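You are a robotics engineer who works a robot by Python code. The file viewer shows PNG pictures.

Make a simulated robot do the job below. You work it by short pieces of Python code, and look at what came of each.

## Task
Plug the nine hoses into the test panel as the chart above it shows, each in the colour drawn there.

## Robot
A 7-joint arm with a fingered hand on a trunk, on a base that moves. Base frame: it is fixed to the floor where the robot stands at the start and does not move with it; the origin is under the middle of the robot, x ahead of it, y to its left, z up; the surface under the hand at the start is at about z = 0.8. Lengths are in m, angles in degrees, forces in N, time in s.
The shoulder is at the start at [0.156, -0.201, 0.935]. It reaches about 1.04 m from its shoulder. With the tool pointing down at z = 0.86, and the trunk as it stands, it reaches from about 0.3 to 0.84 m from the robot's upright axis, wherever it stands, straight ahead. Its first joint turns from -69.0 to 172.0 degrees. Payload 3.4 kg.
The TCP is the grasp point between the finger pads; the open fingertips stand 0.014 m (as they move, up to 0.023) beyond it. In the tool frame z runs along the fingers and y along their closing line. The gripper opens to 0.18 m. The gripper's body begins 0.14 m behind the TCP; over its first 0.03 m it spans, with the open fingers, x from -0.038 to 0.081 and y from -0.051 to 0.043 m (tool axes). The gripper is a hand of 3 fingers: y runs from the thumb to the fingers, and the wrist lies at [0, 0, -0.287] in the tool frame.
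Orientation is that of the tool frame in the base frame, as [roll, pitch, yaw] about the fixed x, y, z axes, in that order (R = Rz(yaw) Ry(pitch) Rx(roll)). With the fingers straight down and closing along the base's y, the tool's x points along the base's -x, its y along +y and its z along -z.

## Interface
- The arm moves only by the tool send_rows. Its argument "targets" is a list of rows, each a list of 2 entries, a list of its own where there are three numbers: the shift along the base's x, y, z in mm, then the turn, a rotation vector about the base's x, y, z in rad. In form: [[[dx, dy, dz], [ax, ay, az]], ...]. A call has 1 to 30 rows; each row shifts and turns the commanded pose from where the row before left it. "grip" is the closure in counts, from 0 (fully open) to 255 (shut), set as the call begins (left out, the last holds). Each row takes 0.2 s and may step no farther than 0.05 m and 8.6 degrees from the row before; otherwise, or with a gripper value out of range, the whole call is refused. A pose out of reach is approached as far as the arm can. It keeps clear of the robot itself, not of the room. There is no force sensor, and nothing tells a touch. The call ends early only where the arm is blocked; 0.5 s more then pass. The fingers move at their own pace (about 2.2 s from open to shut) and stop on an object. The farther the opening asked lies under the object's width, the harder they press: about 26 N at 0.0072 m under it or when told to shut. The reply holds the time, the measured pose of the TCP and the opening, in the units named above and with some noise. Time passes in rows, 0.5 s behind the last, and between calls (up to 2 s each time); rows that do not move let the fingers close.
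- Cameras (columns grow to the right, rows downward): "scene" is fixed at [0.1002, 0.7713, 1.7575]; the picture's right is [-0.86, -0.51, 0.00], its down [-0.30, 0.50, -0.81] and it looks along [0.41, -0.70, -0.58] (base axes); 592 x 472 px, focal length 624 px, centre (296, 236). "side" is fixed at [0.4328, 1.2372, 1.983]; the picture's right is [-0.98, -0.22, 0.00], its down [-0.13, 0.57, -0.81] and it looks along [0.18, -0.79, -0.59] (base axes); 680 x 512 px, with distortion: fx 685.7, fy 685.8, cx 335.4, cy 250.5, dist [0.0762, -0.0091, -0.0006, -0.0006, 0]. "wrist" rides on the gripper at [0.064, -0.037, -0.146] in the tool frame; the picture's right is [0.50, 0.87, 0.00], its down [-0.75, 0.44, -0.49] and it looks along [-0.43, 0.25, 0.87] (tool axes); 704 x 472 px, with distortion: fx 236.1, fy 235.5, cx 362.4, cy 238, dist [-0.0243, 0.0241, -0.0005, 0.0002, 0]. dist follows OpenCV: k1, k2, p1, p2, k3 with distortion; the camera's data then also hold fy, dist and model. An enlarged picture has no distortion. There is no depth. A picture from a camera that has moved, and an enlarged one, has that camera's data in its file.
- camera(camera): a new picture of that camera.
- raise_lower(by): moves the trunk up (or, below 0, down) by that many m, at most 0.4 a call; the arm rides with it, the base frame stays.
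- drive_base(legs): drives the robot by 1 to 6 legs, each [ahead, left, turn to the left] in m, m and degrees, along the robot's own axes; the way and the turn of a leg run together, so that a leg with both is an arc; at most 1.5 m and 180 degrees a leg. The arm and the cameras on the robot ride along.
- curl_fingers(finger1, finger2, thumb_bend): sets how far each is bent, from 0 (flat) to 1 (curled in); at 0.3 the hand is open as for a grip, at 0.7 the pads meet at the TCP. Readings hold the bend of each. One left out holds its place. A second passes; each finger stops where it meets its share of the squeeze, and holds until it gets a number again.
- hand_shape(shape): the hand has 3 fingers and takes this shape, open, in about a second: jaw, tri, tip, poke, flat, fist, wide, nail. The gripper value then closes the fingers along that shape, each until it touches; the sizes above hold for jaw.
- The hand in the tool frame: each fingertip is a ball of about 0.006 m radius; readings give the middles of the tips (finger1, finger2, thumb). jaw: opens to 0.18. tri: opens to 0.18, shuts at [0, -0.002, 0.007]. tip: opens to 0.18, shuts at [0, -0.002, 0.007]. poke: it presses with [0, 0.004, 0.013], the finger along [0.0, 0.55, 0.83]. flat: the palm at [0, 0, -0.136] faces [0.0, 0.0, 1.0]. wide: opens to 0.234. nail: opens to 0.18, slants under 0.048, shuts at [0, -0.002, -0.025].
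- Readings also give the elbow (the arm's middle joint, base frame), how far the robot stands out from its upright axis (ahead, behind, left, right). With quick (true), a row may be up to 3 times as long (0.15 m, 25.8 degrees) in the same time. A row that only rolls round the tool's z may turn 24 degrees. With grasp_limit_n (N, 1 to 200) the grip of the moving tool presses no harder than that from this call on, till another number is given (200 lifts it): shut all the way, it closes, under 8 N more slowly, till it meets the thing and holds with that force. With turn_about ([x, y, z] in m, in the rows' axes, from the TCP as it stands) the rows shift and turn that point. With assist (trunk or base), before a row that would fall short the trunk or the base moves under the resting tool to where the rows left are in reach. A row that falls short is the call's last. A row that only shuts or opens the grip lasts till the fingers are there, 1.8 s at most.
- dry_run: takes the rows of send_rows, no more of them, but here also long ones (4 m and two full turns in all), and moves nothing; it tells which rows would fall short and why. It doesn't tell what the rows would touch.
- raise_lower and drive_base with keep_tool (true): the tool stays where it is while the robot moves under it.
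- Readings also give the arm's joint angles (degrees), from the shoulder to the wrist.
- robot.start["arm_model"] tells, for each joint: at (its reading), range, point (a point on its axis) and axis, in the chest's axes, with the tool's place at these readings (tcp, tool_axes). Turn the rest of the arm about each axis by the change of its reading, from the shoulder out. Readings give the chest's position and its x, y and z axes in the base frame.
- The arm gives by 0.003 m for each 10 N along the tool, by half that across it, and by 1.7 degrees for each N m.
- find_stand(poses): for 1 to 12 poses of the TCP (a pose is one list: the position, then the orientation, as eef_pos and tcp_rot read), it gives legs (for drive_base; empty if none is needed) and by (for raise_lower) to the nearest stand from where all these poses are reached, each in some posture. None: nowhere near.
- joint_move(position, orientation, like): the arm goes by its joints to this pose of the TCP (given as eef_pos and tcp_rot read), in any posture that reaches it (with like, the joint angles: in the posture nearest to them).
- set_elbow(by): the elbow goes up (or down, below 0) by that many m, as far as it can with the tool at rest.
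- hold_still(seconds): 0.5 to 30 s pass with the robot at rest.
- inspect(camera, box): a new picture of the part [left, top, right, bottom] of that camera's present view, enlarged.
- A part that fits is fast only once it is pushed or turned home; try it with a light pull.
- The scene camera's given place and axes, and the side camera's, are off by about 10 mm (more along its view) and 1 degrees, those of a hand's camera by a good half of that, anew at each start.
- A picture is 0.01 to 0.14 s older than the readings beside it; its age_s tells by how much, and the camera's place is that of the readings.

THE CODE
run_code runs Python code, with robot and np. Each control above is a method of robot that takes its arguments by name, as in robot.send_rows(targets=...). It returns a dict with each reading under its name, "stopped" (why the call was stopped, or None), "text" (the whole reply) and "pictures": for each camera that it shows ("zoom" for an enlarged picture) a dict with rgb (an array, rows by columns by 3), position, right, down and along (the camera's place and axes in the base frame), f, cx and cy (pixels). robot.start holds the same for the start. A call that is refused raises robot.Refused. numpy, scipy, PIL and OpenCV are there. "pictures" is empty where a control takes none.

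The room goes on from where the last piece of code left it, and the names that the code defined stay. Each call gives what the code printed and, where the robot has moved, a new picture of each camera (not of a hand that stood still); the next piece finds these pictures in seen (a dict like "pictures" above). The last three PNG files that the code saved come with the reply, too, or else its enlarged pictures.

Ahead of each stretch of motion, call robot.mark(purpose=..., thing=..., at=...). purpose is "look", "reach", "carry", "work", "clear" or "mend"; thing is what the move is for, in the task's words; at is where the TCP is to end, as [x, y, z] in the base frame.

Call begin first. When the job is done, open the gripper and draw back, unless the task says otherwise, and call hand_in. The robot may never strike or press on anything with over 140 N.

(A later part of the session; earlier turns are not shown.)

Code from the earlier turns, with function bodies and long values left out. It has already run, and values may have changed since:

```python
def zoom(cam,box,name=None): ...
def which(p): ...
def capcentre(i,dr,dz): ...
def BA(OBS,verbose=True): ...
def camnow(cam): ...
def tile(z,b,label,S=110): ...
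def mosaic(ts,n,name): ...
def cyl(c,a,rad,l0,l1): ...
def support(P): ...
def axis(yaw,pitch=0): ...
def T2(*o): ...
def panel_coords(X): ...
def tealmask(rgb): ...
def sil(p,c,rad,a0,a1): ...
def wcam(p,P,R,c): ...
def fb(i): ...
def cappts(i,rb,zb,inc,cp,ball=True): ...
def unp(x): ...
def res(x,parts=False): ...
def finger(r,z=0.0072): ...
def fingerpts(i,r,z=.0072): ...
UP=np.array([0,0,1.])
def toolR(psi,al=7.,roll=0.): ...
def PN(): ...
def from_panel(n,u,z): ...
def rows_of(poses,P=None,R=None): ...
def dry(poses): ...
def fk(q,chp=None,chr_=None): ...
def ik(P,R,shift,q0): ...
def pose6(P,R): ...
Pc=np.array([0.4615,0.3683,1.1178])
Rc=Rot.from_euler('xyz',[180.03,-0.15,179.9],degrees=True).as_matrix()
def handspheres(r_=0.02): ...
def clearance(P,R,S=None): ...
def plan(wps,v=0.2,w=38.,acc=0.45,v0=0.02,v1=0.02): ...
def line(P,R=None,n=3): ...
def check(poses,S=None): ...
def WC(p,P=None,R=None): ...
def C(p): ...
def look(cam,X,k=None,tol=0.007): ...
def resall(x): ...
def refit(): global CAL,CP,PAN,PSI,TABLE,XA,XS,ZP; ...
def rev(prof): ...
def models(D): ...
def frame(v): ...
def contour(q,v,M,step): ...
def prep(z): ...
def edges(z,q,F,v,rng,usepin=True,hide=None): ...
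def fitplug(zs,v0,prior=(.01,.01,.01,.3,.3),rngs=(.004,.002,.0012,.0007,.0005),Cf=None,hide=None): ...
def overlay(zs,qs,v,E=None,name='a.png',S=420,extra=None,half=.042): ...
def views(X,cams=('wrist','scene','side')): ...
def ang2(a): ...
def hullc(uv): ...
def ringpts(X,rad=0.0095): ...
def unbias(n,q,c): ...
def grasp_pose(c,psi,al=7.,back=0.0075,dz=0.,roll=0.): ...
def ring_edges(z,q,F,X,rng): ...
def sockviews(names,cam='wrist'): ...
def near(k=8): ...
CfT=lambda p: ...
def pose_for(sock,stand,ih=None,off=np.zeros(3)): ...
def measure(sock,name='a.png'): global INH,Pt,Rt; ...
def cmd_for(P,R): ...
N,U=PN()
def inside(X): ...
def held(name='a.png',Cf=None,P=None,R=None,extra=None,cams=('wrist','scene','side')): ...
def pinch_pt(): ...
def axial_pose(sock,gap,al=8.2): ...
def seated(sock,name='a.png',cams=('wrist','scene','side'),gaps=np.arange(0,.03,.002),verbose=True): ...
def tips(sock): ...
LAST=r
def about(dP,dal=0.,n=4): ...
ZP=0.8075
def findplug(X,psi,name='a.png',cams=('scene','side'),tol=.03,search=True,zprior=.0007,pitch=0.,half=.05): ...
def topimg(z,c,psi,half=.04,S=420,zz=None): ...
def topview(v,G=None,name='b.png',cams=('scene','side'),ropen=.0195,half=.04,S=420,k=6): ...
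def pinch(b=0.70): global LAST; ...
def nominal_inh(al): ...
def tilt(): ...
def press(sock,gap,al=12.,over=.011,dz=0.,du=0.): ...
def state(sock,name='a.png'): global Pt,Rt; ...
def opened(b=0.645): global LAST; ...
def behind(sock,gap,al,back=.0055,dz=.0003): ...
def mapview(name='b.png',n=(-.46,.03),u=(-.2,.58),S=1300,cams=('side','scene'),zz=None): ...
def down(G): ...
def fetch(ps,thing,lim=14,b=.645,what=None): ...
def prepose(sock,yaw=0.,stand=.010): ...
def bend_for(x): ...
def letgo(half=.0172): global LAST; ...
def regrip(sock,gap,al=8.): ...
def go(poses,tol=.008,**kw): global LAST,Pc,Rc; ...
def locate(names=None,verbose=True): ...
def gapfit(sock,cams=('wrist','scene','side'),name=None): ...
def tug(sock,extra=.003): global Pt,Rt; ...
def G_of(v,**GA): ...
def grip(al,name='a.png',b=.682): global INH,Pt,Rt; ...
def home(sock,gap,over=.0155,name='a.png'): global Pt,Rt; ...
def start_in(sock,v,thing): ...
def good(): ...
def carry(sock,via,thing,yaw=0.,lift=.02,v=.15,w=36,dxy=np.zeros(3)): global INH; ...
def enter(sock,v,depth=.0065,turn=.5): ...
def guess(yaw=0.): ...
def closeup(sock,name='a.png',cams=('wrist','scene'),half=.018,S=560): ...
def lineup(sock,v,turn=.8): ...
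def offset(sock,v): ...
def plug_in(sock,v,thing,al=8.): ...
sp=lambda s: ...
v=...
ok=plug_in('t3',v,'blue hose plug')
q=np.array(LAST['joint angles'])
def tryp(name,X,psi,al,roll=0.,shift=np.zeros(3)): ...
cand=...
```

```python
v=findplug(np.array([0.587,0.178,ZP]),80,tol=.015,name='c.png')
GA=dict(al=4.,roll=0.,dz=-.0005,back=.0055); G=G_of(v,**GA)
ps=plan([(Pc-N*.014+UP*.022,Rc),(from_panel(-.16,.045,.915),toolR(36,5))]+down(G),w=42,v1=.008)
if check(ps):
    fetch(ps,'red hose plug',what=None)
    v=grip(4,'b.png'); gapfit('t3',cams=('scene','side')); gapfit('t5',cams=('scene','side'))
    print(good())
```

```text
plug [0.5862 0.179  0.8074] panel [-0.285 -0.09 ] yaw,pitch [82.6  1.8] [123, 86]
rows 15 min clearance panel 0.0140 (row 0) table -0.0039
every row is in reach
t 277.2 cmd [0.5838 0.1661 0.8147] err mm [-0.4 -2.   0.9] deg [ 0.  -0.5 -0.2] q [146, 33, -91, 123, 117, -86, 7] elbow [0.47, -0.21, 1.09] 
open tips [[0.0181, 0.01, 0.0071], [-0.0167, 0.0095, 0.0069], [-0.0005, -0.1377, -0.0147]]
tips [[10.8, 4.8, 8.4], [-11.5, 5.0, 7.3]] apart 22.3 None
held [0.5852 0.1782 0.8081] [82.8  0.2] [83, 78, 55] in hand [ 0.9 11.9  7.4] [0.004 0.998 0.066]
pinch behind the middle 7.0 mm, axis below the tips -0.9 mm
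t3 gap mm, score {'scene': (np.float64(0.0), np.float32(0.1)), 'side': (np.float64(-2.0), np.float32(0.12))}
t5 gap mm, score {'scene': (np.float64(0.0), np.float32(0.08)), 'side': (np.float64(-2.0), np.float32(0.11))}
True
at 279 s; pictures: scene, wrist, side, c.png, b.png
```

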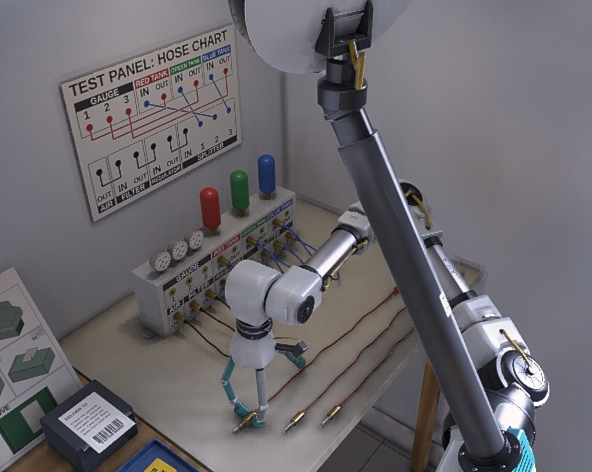

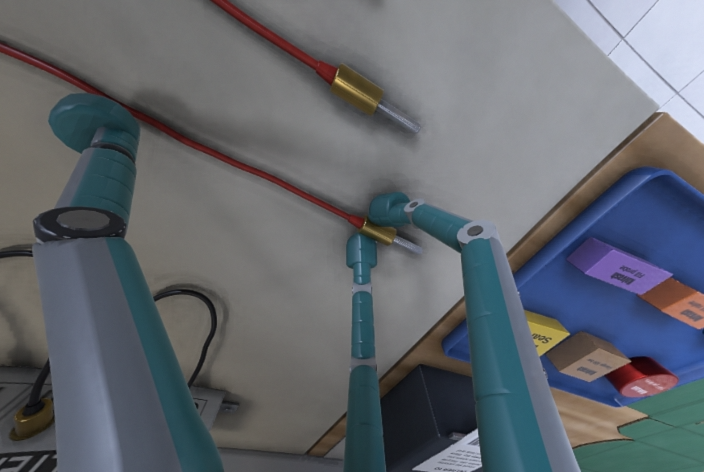

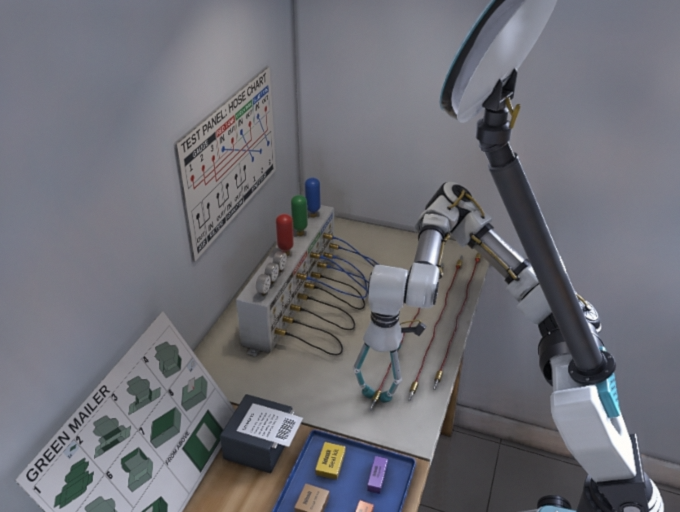

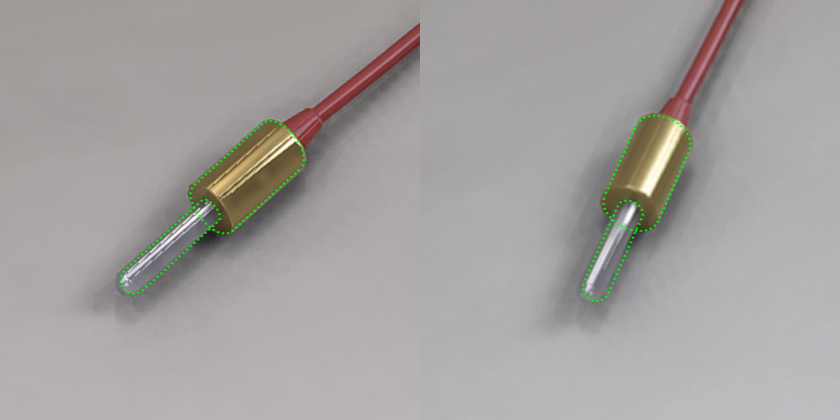

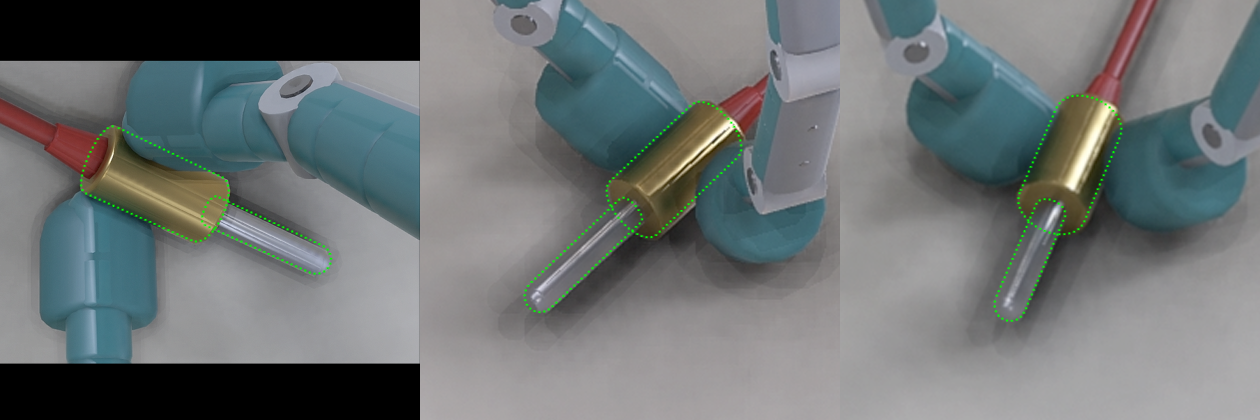

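```python
v=carry('t0',[(from_panel(-.225,-.125,.85),toolR(66,3)),(from_panel(-.13,-.07,.9),toolR(26,3))],'red hose plug',yaw=2,lift=.016)
print(offset('t0',v))
```

```text
rows 18 min clearance panel 0.0337 (row 17) table 0.0039
every row is in reach
t 282.7 cmd [0.793  0.0633 0.9162] err mm [ 0.4 -1.1  1.1] deg [-0.2 -0.1  0.1] q [152, 22, -105, 74, 119, -98, 58] elbow [0.48, -0.14, 1.14] 
[[0.0113, 0.0076, 0.0077], [-0.0115, 0.0068, 0.0075]]
hand off by [-0.7 -0.7  1.2] [-0.26  0.15  0.27] 4 rings, res mm 0.03
held [0.8063 0.0602 0.9073] [-8.8  1.6] [86, 46, 37] in hand [-0.3 13.9 10.4] [-0.008  1.    -0.003]
tip in/right/up mm [-10.6   3.6   0.8] yaw,pitch [-2.2  1.6]
(np.float64(0.0037935346905480526), np.float64(2.6635938823921324))
at 283 s; pictures: scene, wrist, side, a.png
```

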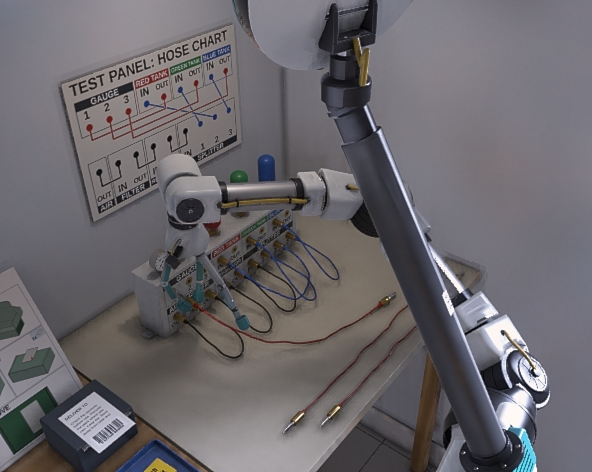

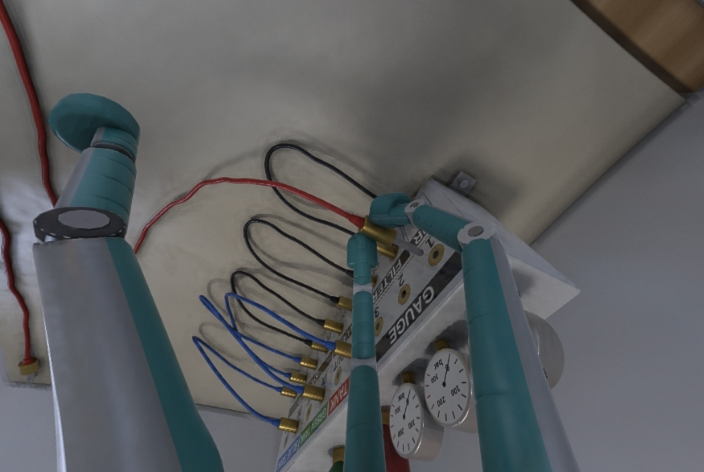

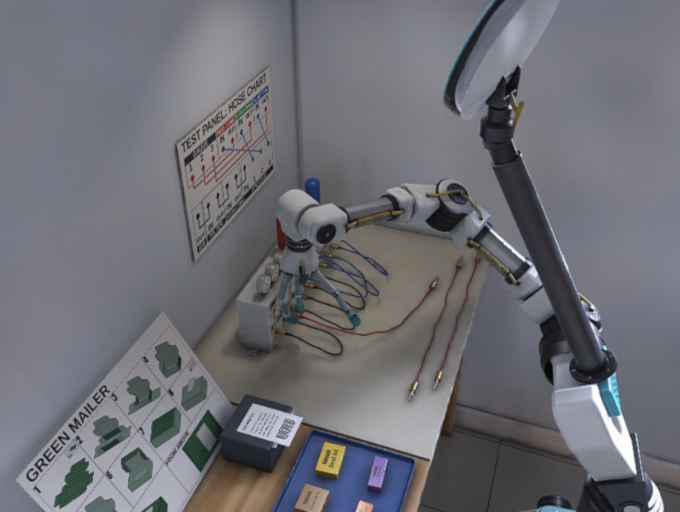

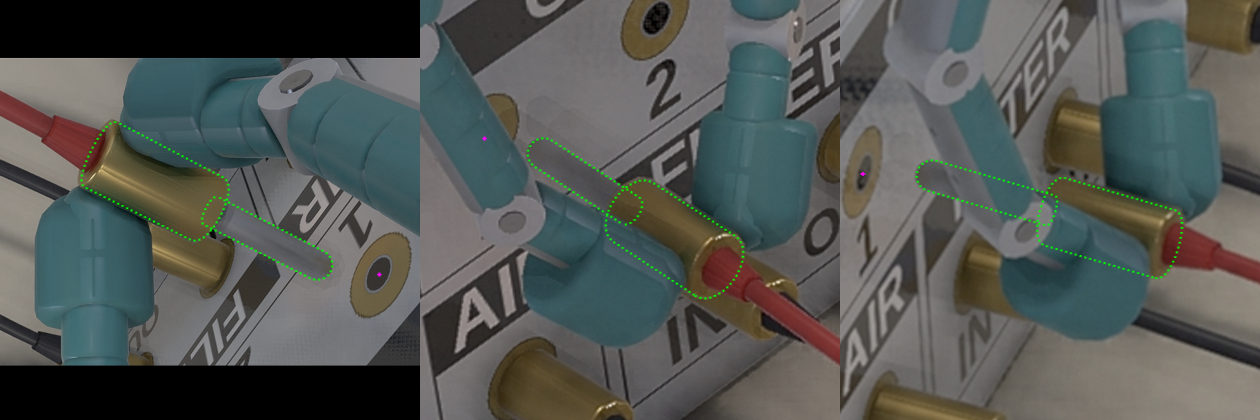

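```python
ok=plug_in('t0',v,'red hose plug'); print(ok)
mapview('m.png',n=(-.46,.03),u=(-.1,.60),S=1200)
```

```text
clearance at entry 0.0178
t 284.6 cmd [0.8142 0.063  0.9171] err mm [ 0.4 -0.2  1.6] deg [-0.1 -0.1  0.1] q [151, 19, -105, 67, 119, -98, 54] elbow [0.49, -0.12, 1.13] 
hand off by [-0.6 -0.4  1.2] [-0.11  0.12  0.33] 3 rings, res mm 0.04
t0 gap mm 19.6 (coarse 20) axis at the face right/up [-0.5  0.9] yaw,pitch [-0.8  0.2] [63, 28, 18]
tips from the socket [[-39.6, -11.6, 3.2], [-39.1, 10.4, 3.2]]
t 286.6 cmd [0.8024 0.0628 0.9143] err mm [-0.3 -1.   0.9] deg [-0.3 -0.1 -0. ] q [154, 25, -106, 81, 115, -92, 60] elbow [0.47, -0.16, 1.14] 
tips [[5.2, 1.1, 7.6], [-5.9, 1.5, 6.7]] apart 11.1 None
hand off by [-0.1 -0.7  1.3] [-0.23  0.09  0.16] 3 rings, res mm 0.03
tips from the socket [[-54.9, -4.7, 0.5], [-54.6, 6.4, 1.5]]
t 289.8 cmd [0.8374 0.0592 0.914 ] err mm [-7.7  0.3  3.6] deg [-0.2  0.5  0.3] q [151, 21, -106, 71, 114, -93, 54] elbow [0.49, -0.13, 1.14] 
[[0.0062, -0.0019, 0.0062], [-0.0061, -0.002, 0.0057]]
hand off by [-7.5  0.6  4.1] [-0.3   0.66  0.37] 3 rings, res mm 0.04
t0 gap mm -0.2 (coarse 0) axis at the face right/up [-0.1 -0.2] yaw,pitch [-0.4  0.9] [19, 11, 2]
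tips from the socket [[-30.5, -6.5, 3.9], [-30.6, 5.8, 4.4]]
tips from the socket [[-30.5, -6.5, 3.9], [-30.6, 5.8, 4.4]]
t 291.0 cmd [0.822 0.061 0.914] err mm [-1.6 -0.2  4.4] deg [-0.2 -0.1  0.1] q [152, 22, -106, 76, 114, -92, 56] elbow [0.48, -0.14, 1.14] 
hand off by [-2.  -0.5  4.2] [-0.23  0.06  0.25] 3 rings, res mm 0.04
tips from the socket [[-32.0, -6.7, 3.0], [-31.4, 6.1, 3.7]]
eased 15.5 mm, tips moved -1.1 mm [[0.0068, 0.0063, 0.0083], [-0.006, 0.0069, 0.0078]]
True
at 291 s; pictures: scene, wrist, side, b.png, a.png, m.png
```

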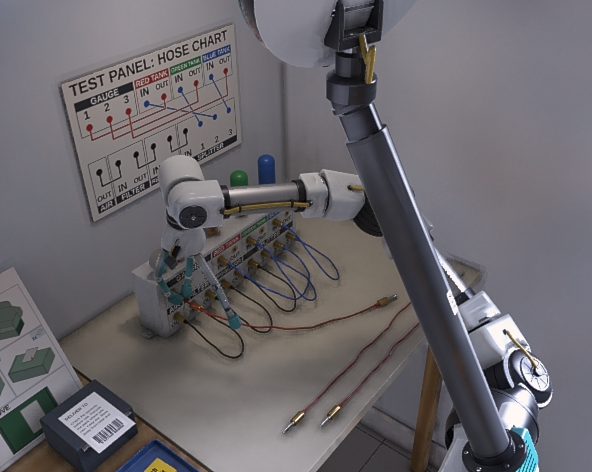

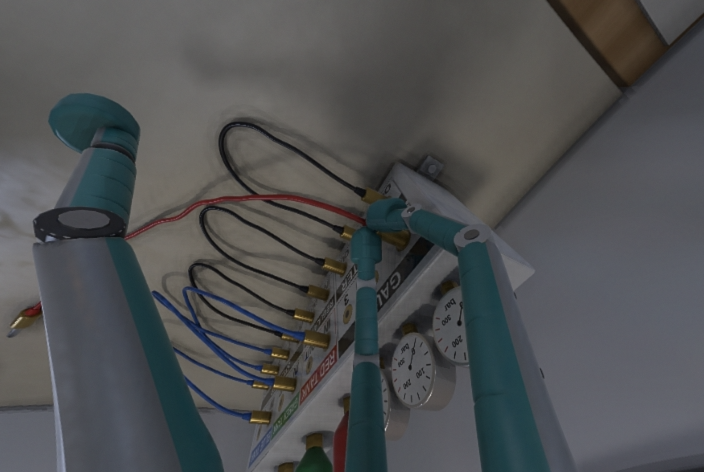

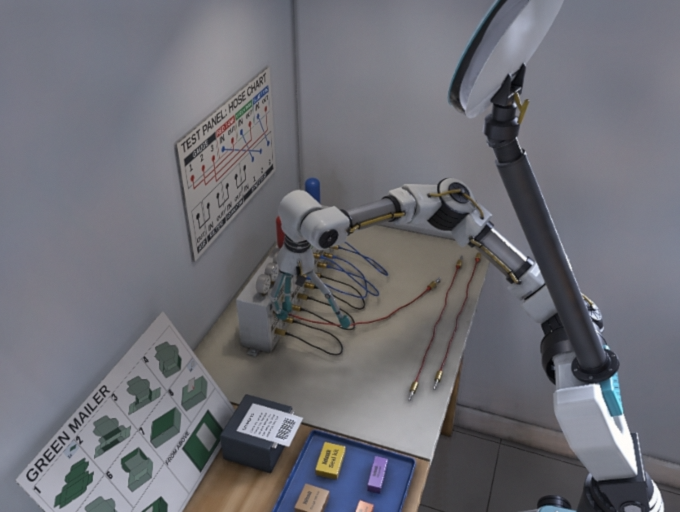

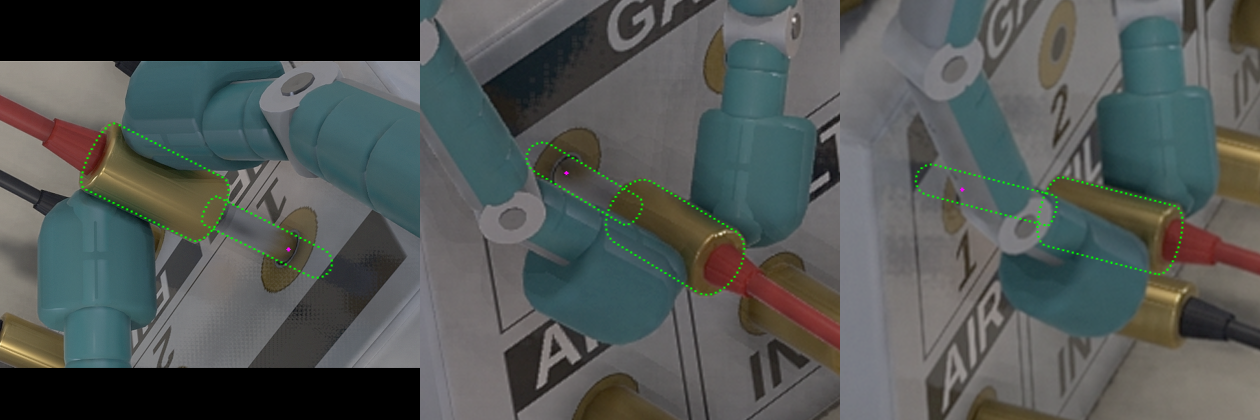

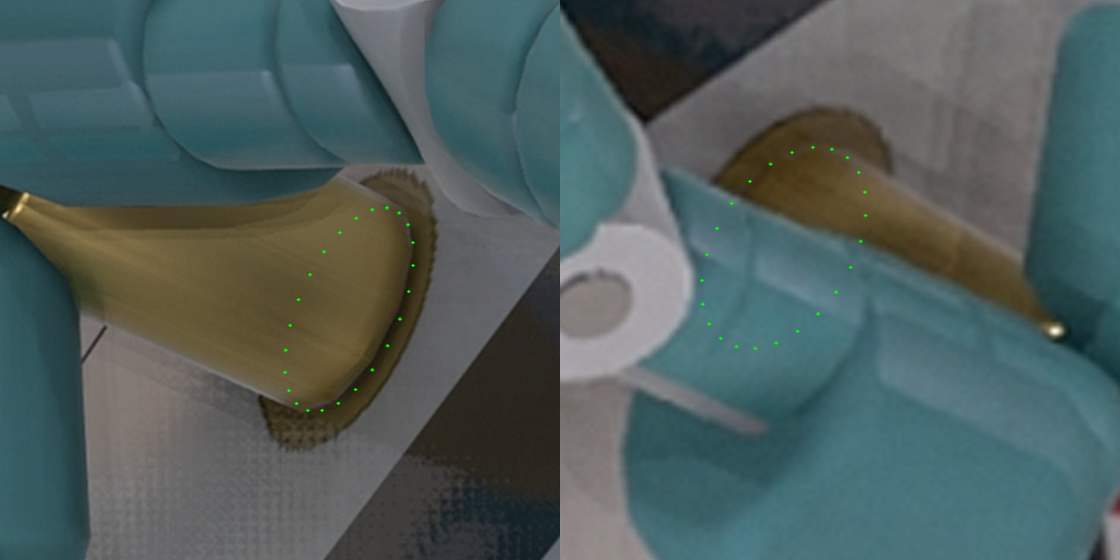

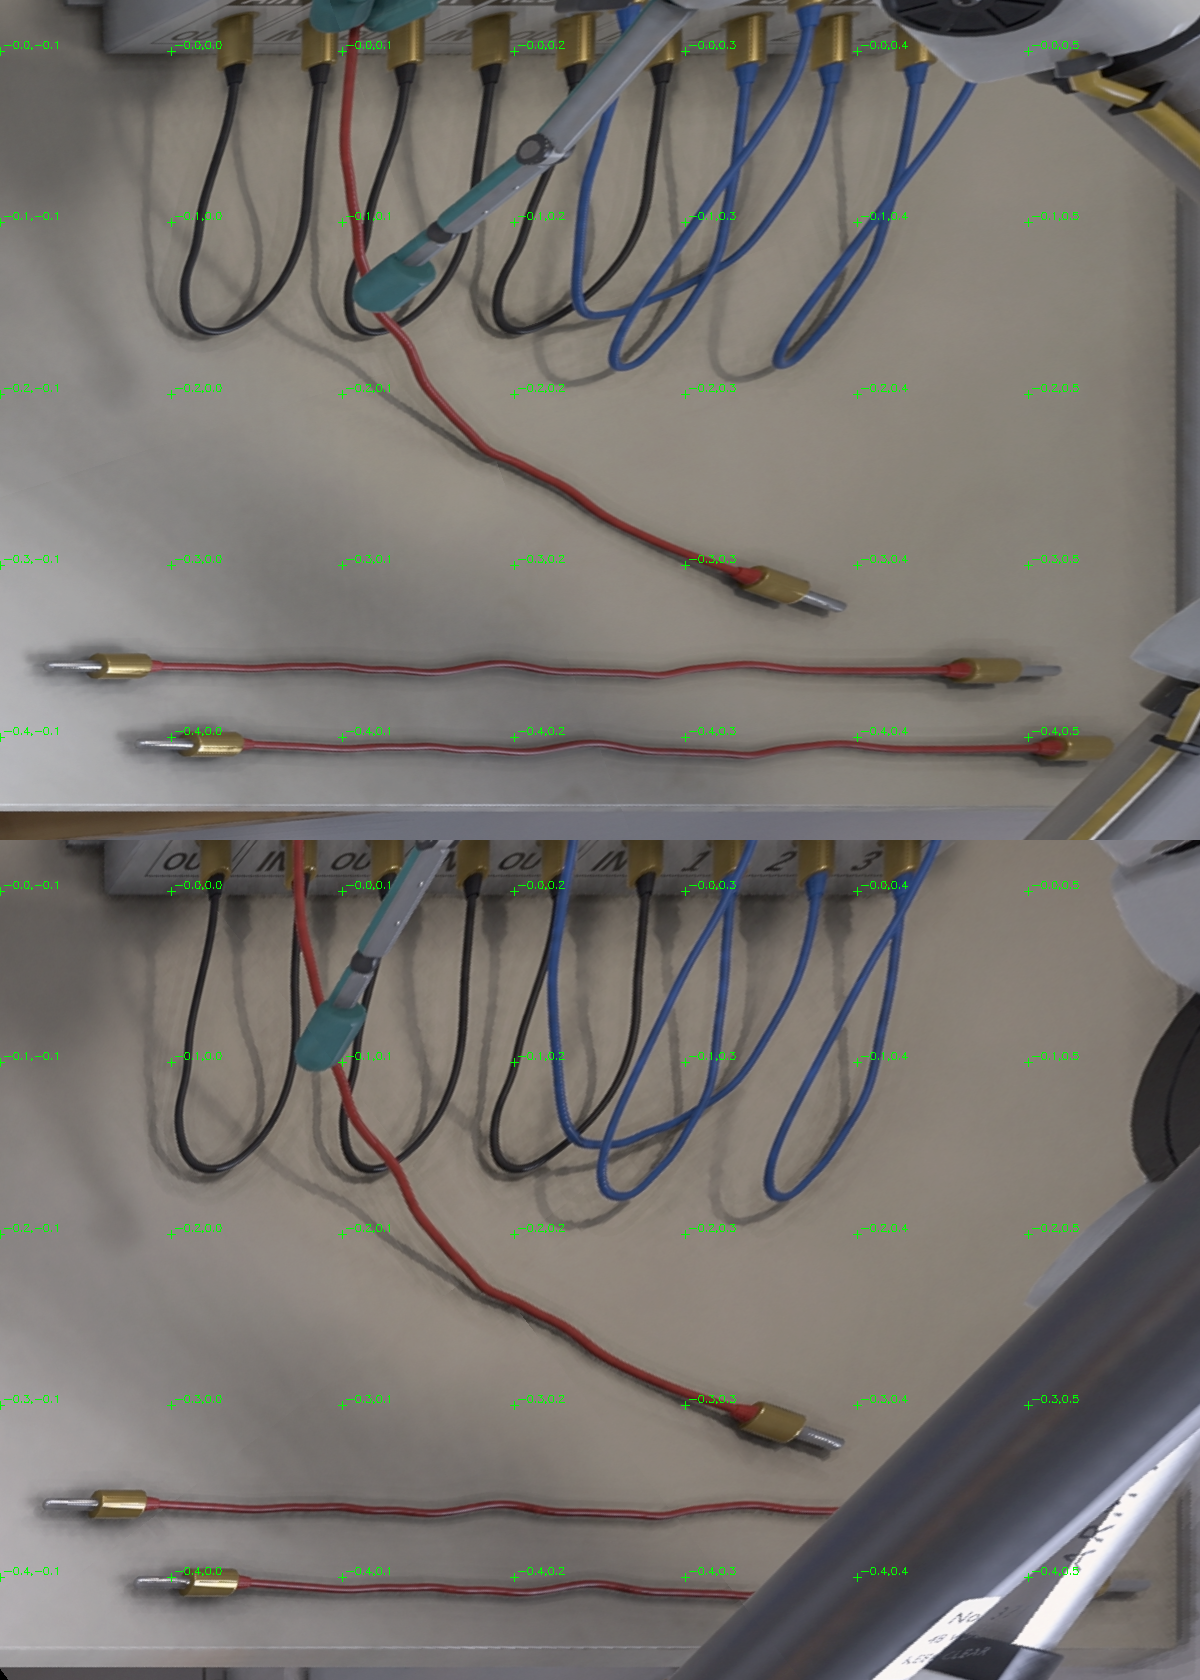

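```python
v=findplug(from_panel(-.312,.35,ZP),-116,tol=.02,name='c.png')
GA=dict(al=3.,roll=0.,dz=-.0008,back=.0045); G=G_of(v,**GA)
ps=plan([(Pc-N*.014+UP*.02,Rc),(from_panel(-.16,.09,.922),toolR(-42,6)),(from_panel(-.255,.25,.868),toolR(-92,4))]+down(G),w=42,v1=.008)
print(check(ps))
q=np.array(LAST['joint angles'])
for p in ps[::2]+[ps[-1]]:
    r=ik(p[0],p[1],np.zeros(3),q); q=r[0]; print(np.round(panel_coords(p[0]),3),np.round(r[0]),round(float(r[1]),3),round(float(r[2]),1),np.round(r[3],2))
```

```text
plug [ 0.5092 -0.2506  0.8088] panel [-0.312  0.345] yaw,pitch [-116.1    0.4] [92, 67]
rows 17 min clearance panel 0.0149 (row 0) table -0.0043
every row is in reach
True
[-0.044 -0.001  0.084] [ 150.   23. -101.   75.  112.  -96.   57.] 0.001 19.4 [ 0.49 -0.14  1.13]
[-0.091  0.019  0.09 ] [152.  29. -99.  86. 113. -98.  75.] 0.001 16.9 [ 0.47 -0.18  1.13]
[-0.144  0.071  0.083] [ 155.   39.  -98.   99.  115. -101.   96.] 0.001 14.1 [ 0.43 -0.24  1.12]
[-0.183  0.121  0.073] [ 156.   47.  -98.  108.  116. -103.  114.] 0.002 11.7 [ 0.4  -0.28  1.11]
[-0.214  0.174  0.054] [ 157.   56.  -99.  114.  116. -105.  129.] 0.003 9.6 [ 0.37 -0.32  1.09]
[-0.243  0.23   0.033] [ 158.   65. -100.  120.  116. -108.  142.] 0.004 7.2 [ 0.33 -0.36  1.05]
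[-0.282  0.292  0.017] [ 159.   76. -100.  125.  115. -112.  154.] 0.009 2.6 [ 0.27 -0.39  1.01]
[-0.308  0.333 -0.002] [ 161.   84. -101.  127.  113. -115.  163.] 0.026 0.0 [ 0.23 -0.4   0.98]
[-0.308  0.333 -0.027] [ 154.   86.  -97.  129.  110. -113.  163.] 0.01 1.9 [ 0.23 -0.4   0.97]
[-0.308  0.333 -0.027] [ 154.   86.  -97.  129.  110. -113.  163.] 0.01 1.9 [ 0.23 -0.4   0.97]
at 291 s; pictures: scene, wrist, side, c.png
```

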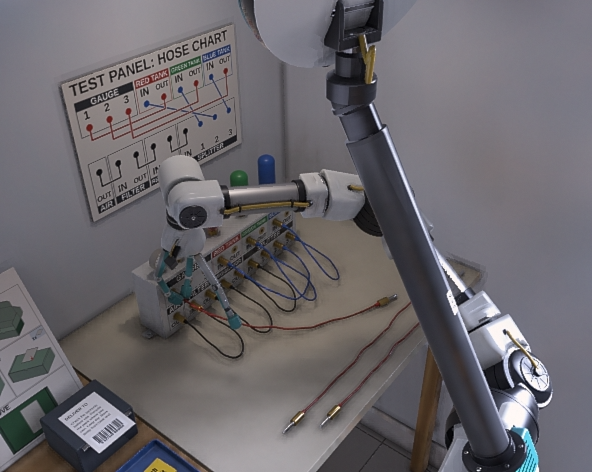

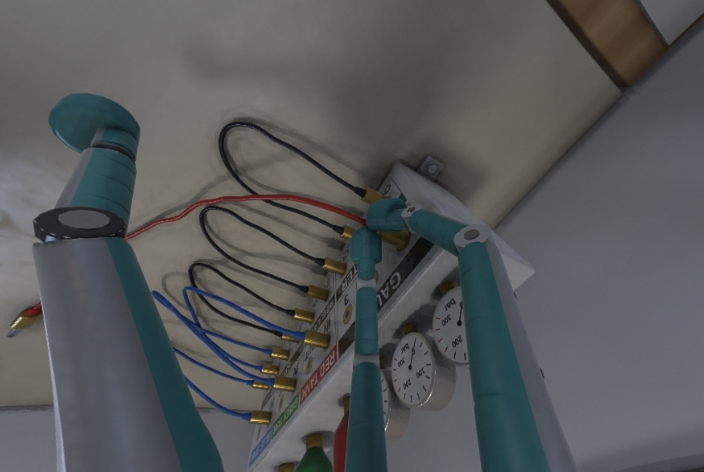

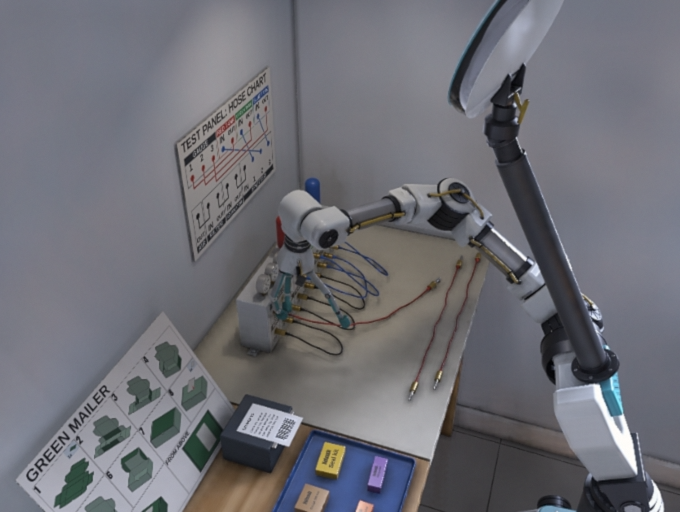

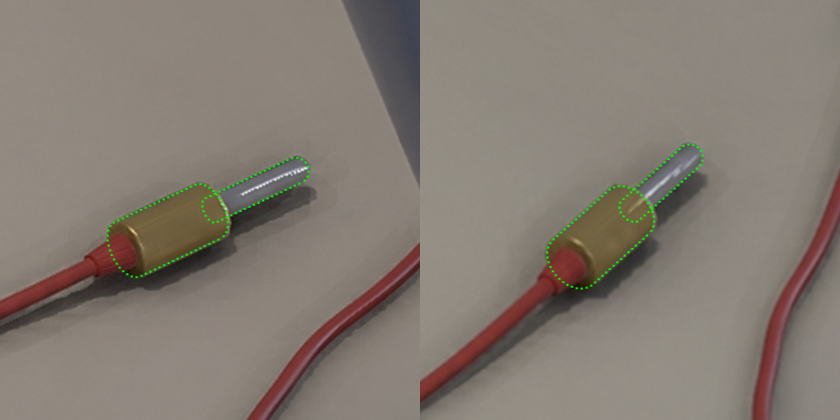

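```python
GA=dict(al=1.5,roll=1.,dz=-.0008,back=.0045); G=G_of(v,**GA)
ps=plan([(Pc-N*.014+UP*.02,Rc),(from_panel(-.16,.09,.922),toolR(-42,6)),(from_panel(-.255,.25,.865),toolR(-92,3,1))]+down(G),w=42,v1=.008)
if check(ps):
    fetch(ps,'red hose plug',what=None)
    v=grip(1.5,'b.png'); gapfit('t0',cams=('scene','side'))
    print(good(), LAST['stands out'])
```

```text
rows 17 min clearance panel 0.0149 (row 0) table -0.0049
every row is in reach
t 296.1 cmd [ 0.5137 -0.2394  0.8147] err mm [-0.2 -0.6  0.4] deg [ 0.1 -0.   0.1] q [153, 87, -94, 131, 111, -113, 164] elbow [0.22, -0.41, 0.97] 
open tips [[0.0175, 0.0102, 0.0061], [-0.0168, 0.0097, 0.007], [-0.0005, -0.1377, -0.0147]]
tips [[11.7, 5.6, 8.3], [-10.5, 6.3, 7.7]] apart 22.2 None
held [ 0.5099 -0.2498  0.8076] [-118.3   -0.3] [87, 32, 34] in hand [ 0.3 10.8  7.4] [-0.037  0.999  0.03 ]
pinch behind the middle 4.9 mm, axis below the tips -0.8 mm
t0 gap mm, score {'scene': (np.float64(0.5), np.float32(0.15)), 'side': (np.float64(-0.2), np.float32(0.11))}
True [0.593, 0.267, 0.264, 0.662]
at 298 s; pictures: scene, wrist, side, b.png
```

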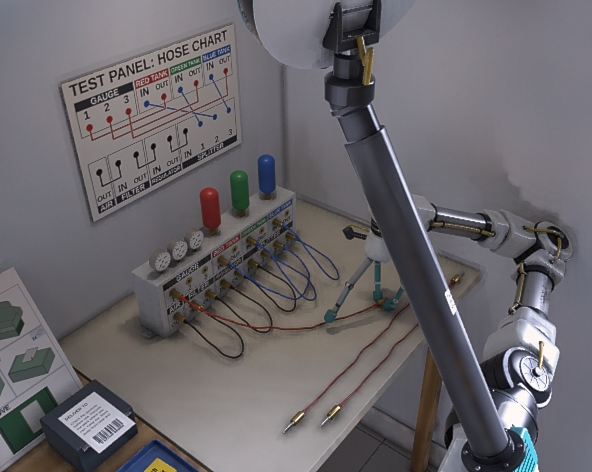

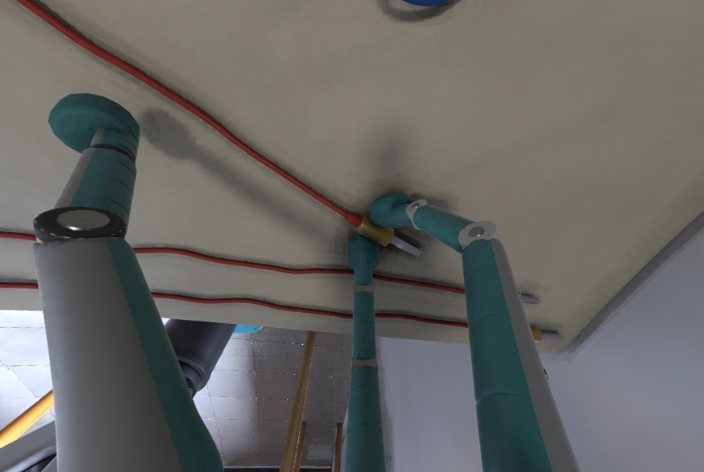

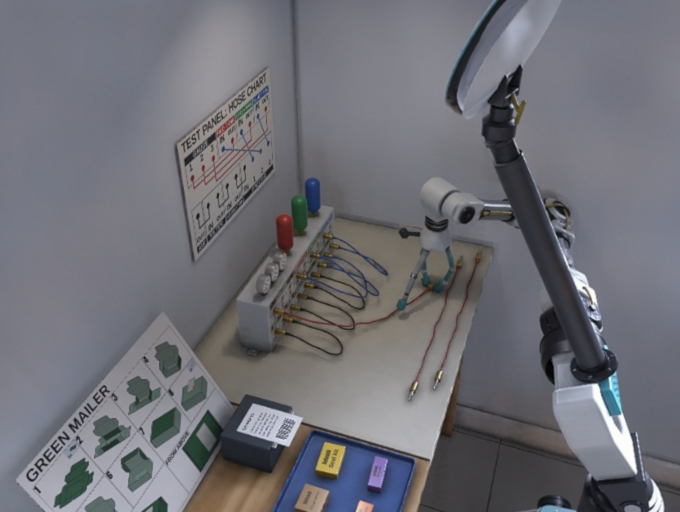

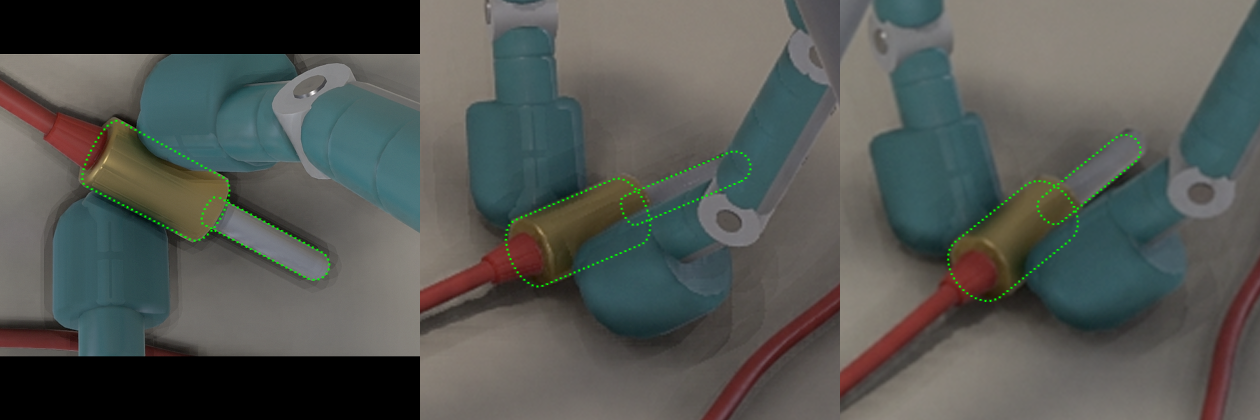

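```python
v=carry('t4',[(from_panel(-.25,.30,.862),toolR(-82,1.5)),(from_panel(-.155,.225,.915),toolR(-32,1.5))],'red hose plug',yaw=-3,lift=.014)
print(offset('t4',v))
```

```text
rows 20 min clearance panel 0.0306 (row 19) table 0.0031
every row is in reach
t 302.0 cmd [ 0.7721 -0.1281  0.9167] err mm [ 0.5 -0.8  1.5] deg [-0.3 -0.2 -0. ] q [148, 41, -95, 78, 109, -109, 42] elbow [0.45, -0.25, 1.09] 
[[0.0109, 0.0087, 0.0082], [-0.0103, 0.008, 0.0077]]
hand off by [ 1.  -1.   0.8] [-0.26  0.02  0.15] 3 rings, res mm 0.02
held [ 0.7845 -0.13    0.9087] [-5.4  4.1] [95, 29, 35] in hand [-0.2 11.6  8.7] [-0.033  0.996 -0.082]
tip in/right/up mm [-10.2   0.2   4. ] yaw,pitch [1.3 4.1]
(np.float64(0.0033486258126343075), np.float64(4.333235166294678))
at 302 s; pictures: scene, wrist, side, a.png
```

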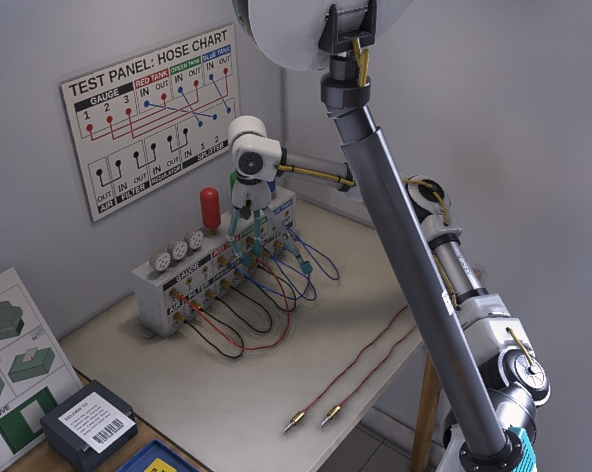

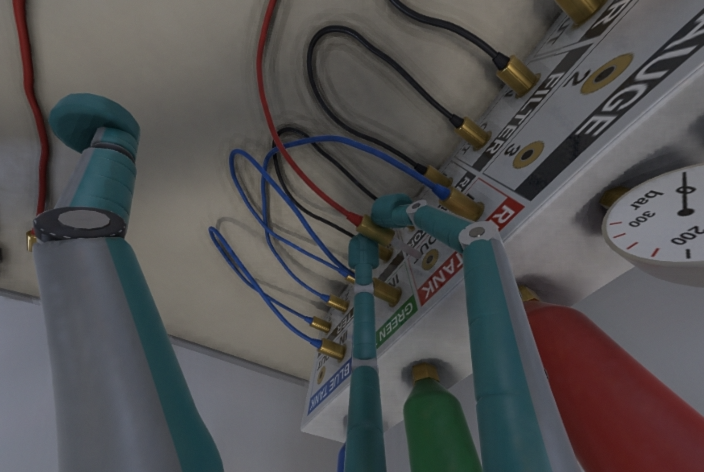

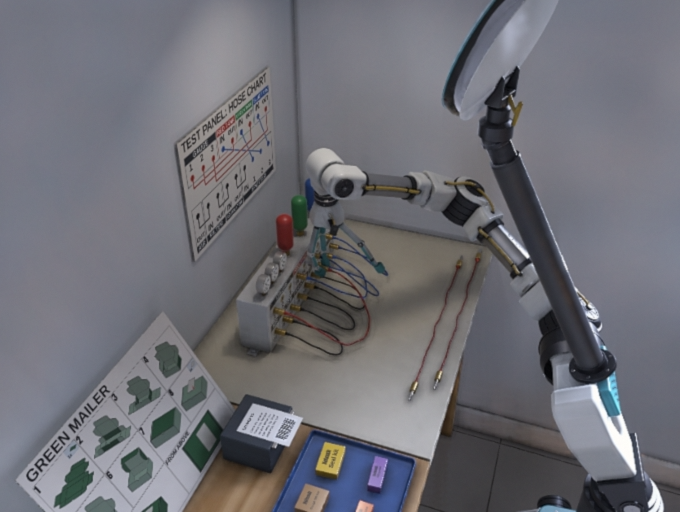

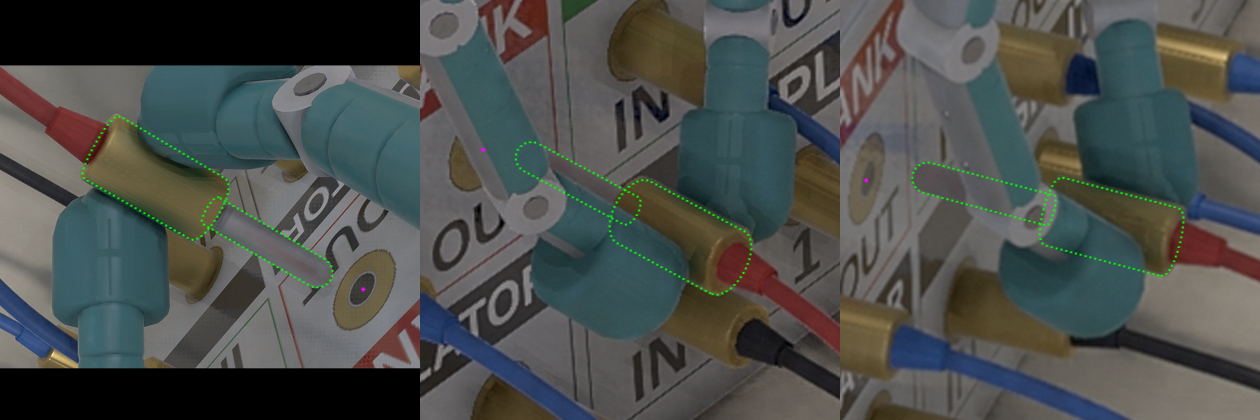

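```python
for al in (0,-2,-3,-4,-5):
    print(al,[np.round(clearance(sp('t4')-N*d+UP*.009,toolR(-5,al)),4) for d in (.047,)])
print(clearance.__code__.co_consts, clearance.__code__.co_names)
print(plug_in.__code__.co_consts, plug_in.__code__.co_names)
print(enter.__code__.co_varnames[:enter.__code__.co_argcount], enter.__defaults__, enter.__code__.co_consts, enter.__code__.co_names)
```

```text
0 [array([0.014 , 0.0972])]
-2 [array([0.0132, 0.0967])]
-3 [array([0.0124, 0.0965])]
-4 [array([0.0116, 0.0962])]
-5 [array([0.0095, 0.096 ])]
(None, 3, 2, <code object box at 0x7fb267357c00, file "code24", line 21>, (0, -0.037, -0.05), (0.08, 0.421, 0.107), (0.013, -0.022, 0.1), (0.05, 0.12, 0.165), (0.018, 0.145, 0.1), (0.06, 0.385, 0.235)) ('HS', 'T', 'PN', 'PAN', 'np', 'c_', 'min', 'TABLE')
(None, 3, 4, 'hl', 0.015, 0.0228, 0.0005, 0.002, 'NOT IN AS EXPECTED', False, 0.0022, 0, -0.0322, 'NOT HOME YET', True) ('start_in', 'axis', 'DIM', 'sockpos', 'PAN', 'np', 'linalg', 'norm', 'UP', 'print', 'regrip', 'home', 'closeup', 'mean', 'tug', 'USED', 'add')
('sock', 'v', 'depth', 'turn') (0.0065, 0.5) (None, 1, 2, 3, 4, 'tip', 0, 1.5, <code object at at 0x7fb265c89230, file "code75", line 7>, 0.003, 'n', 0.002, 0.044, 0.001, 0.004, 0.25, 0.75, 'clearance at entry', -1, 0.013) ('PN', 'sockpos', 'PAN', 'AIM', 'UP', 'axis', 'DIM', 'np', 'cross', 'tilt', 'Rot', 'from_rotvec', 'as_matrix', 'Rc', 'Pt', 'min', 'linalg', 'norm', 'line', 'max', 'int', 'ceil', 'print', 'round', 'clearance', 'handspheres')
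at 302 s; pictures: none, as the robot has not moved
```

```python
ok=plug_in('t4',v,'red hose plug'); print(ok)
v=findplug(np.array([0.508,0.131,ZP]),83,tol=.015,name='c.png')
```

```text
clearance at entry 0.0145
t 303.8 cmd [ 0.7928 -0.1291  0.9158] err mm [ 0.  -2.   2.3] deg [-0.2 -0.   0.1] q [146, 38, -96, 71, 108, -109, 39] elbow [0.46, -0.23, 1.09] 
hand off by [ 0.1 -1.6  0.7] [-0.22  0.12  0.25] 4 rings, res mm 0.03
t4 gap mm 19.9 (coarse 20) axis at the face right/up [ 0.7 -1.3] yaw,pitch [-0.6 -2.2] [64, 24, 22]
tips from the socket [[-35.9, -10.4, 0.4], [-35.6, 10.8, 1.0]]
t 305.8 cmd [ 0.7798 -0.1281  0.9143] err mm [ 0.2 -0.3  1.4] deg [-0.3 -0.1 -0. ] q [148, 46, -95, 87, 104, -102, 48] elbow [0.42, -0.28, 1.08] 
tips [[6.2, 1.1, 6.9], [-6.8, 0.2, 6.5]] apart 13.0 None
hand off by [ 0.9 -1.1  0.9] [-0.15  0.15  0.13] 3 rings, res mm 0.04
tips from the socket [[-54.3, -5.4, 0.8], [-55.2, 7.6, 1.1]]
t 311.0 cmd [ 0.815  -0.1317  0.914 ] err mm [-6.2 -0.1  3.4] deg [-0.   0.7  0.1] q [146, 42, -96, 78, 103, -102, 43] elbow [0.45, -0.25, 1.09] 
[[0.0071, -0.0035, 0.008], [-0.0062, -0.0028, 0.0065]]
hand off by [-6.4 -0.2  4. ] [-0.05  0.82  0.18] 4 rings, res mm 0.03
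t4 gap mm 0.1 (coarse 0) axis at the face right/up [-0.3  0.7] yaw,pitch [0.2 1.9] [22, 9, 2]
tips from the socket [[-30.6, -6.8, 1.9], [-30.1, 6.5, 3.5]]
tips from the socket [[-30.6, -6.8, 1.9], [-30.1, 6.5, 3.5]]
t 312.2 cmd [ 0.7997 -0.1299  0.914 ] err mm [-1.2  0.1  4.3] deg [-0.1  0.2 -0. ] q [147, 43, -95, 82, 103, -102, 45] elbow [0.44, -0.26, 1.08] 
hand off by [-0.2 -0.5  4.2] [-0.11  0.31  0.08] 3 rings, res mm 0.03
tips from the socket [[-31.5, -5.9, 2.8], [-31.9, 6.7, 3.1]]
eased 15.5 mm, tips moved -1.4 mm [[0.0057, 0.0049, 0.0084], [-0.0069, 0.0045, 0.008]]
True
plug [0.5066 0.1316 0.8074] panel [-0.359 -0.034] yaw,pitch [85.3  1.8] [117, 79]
at 312 s; pictures: scene, wrist, side, b.png, a.png, c.png
```

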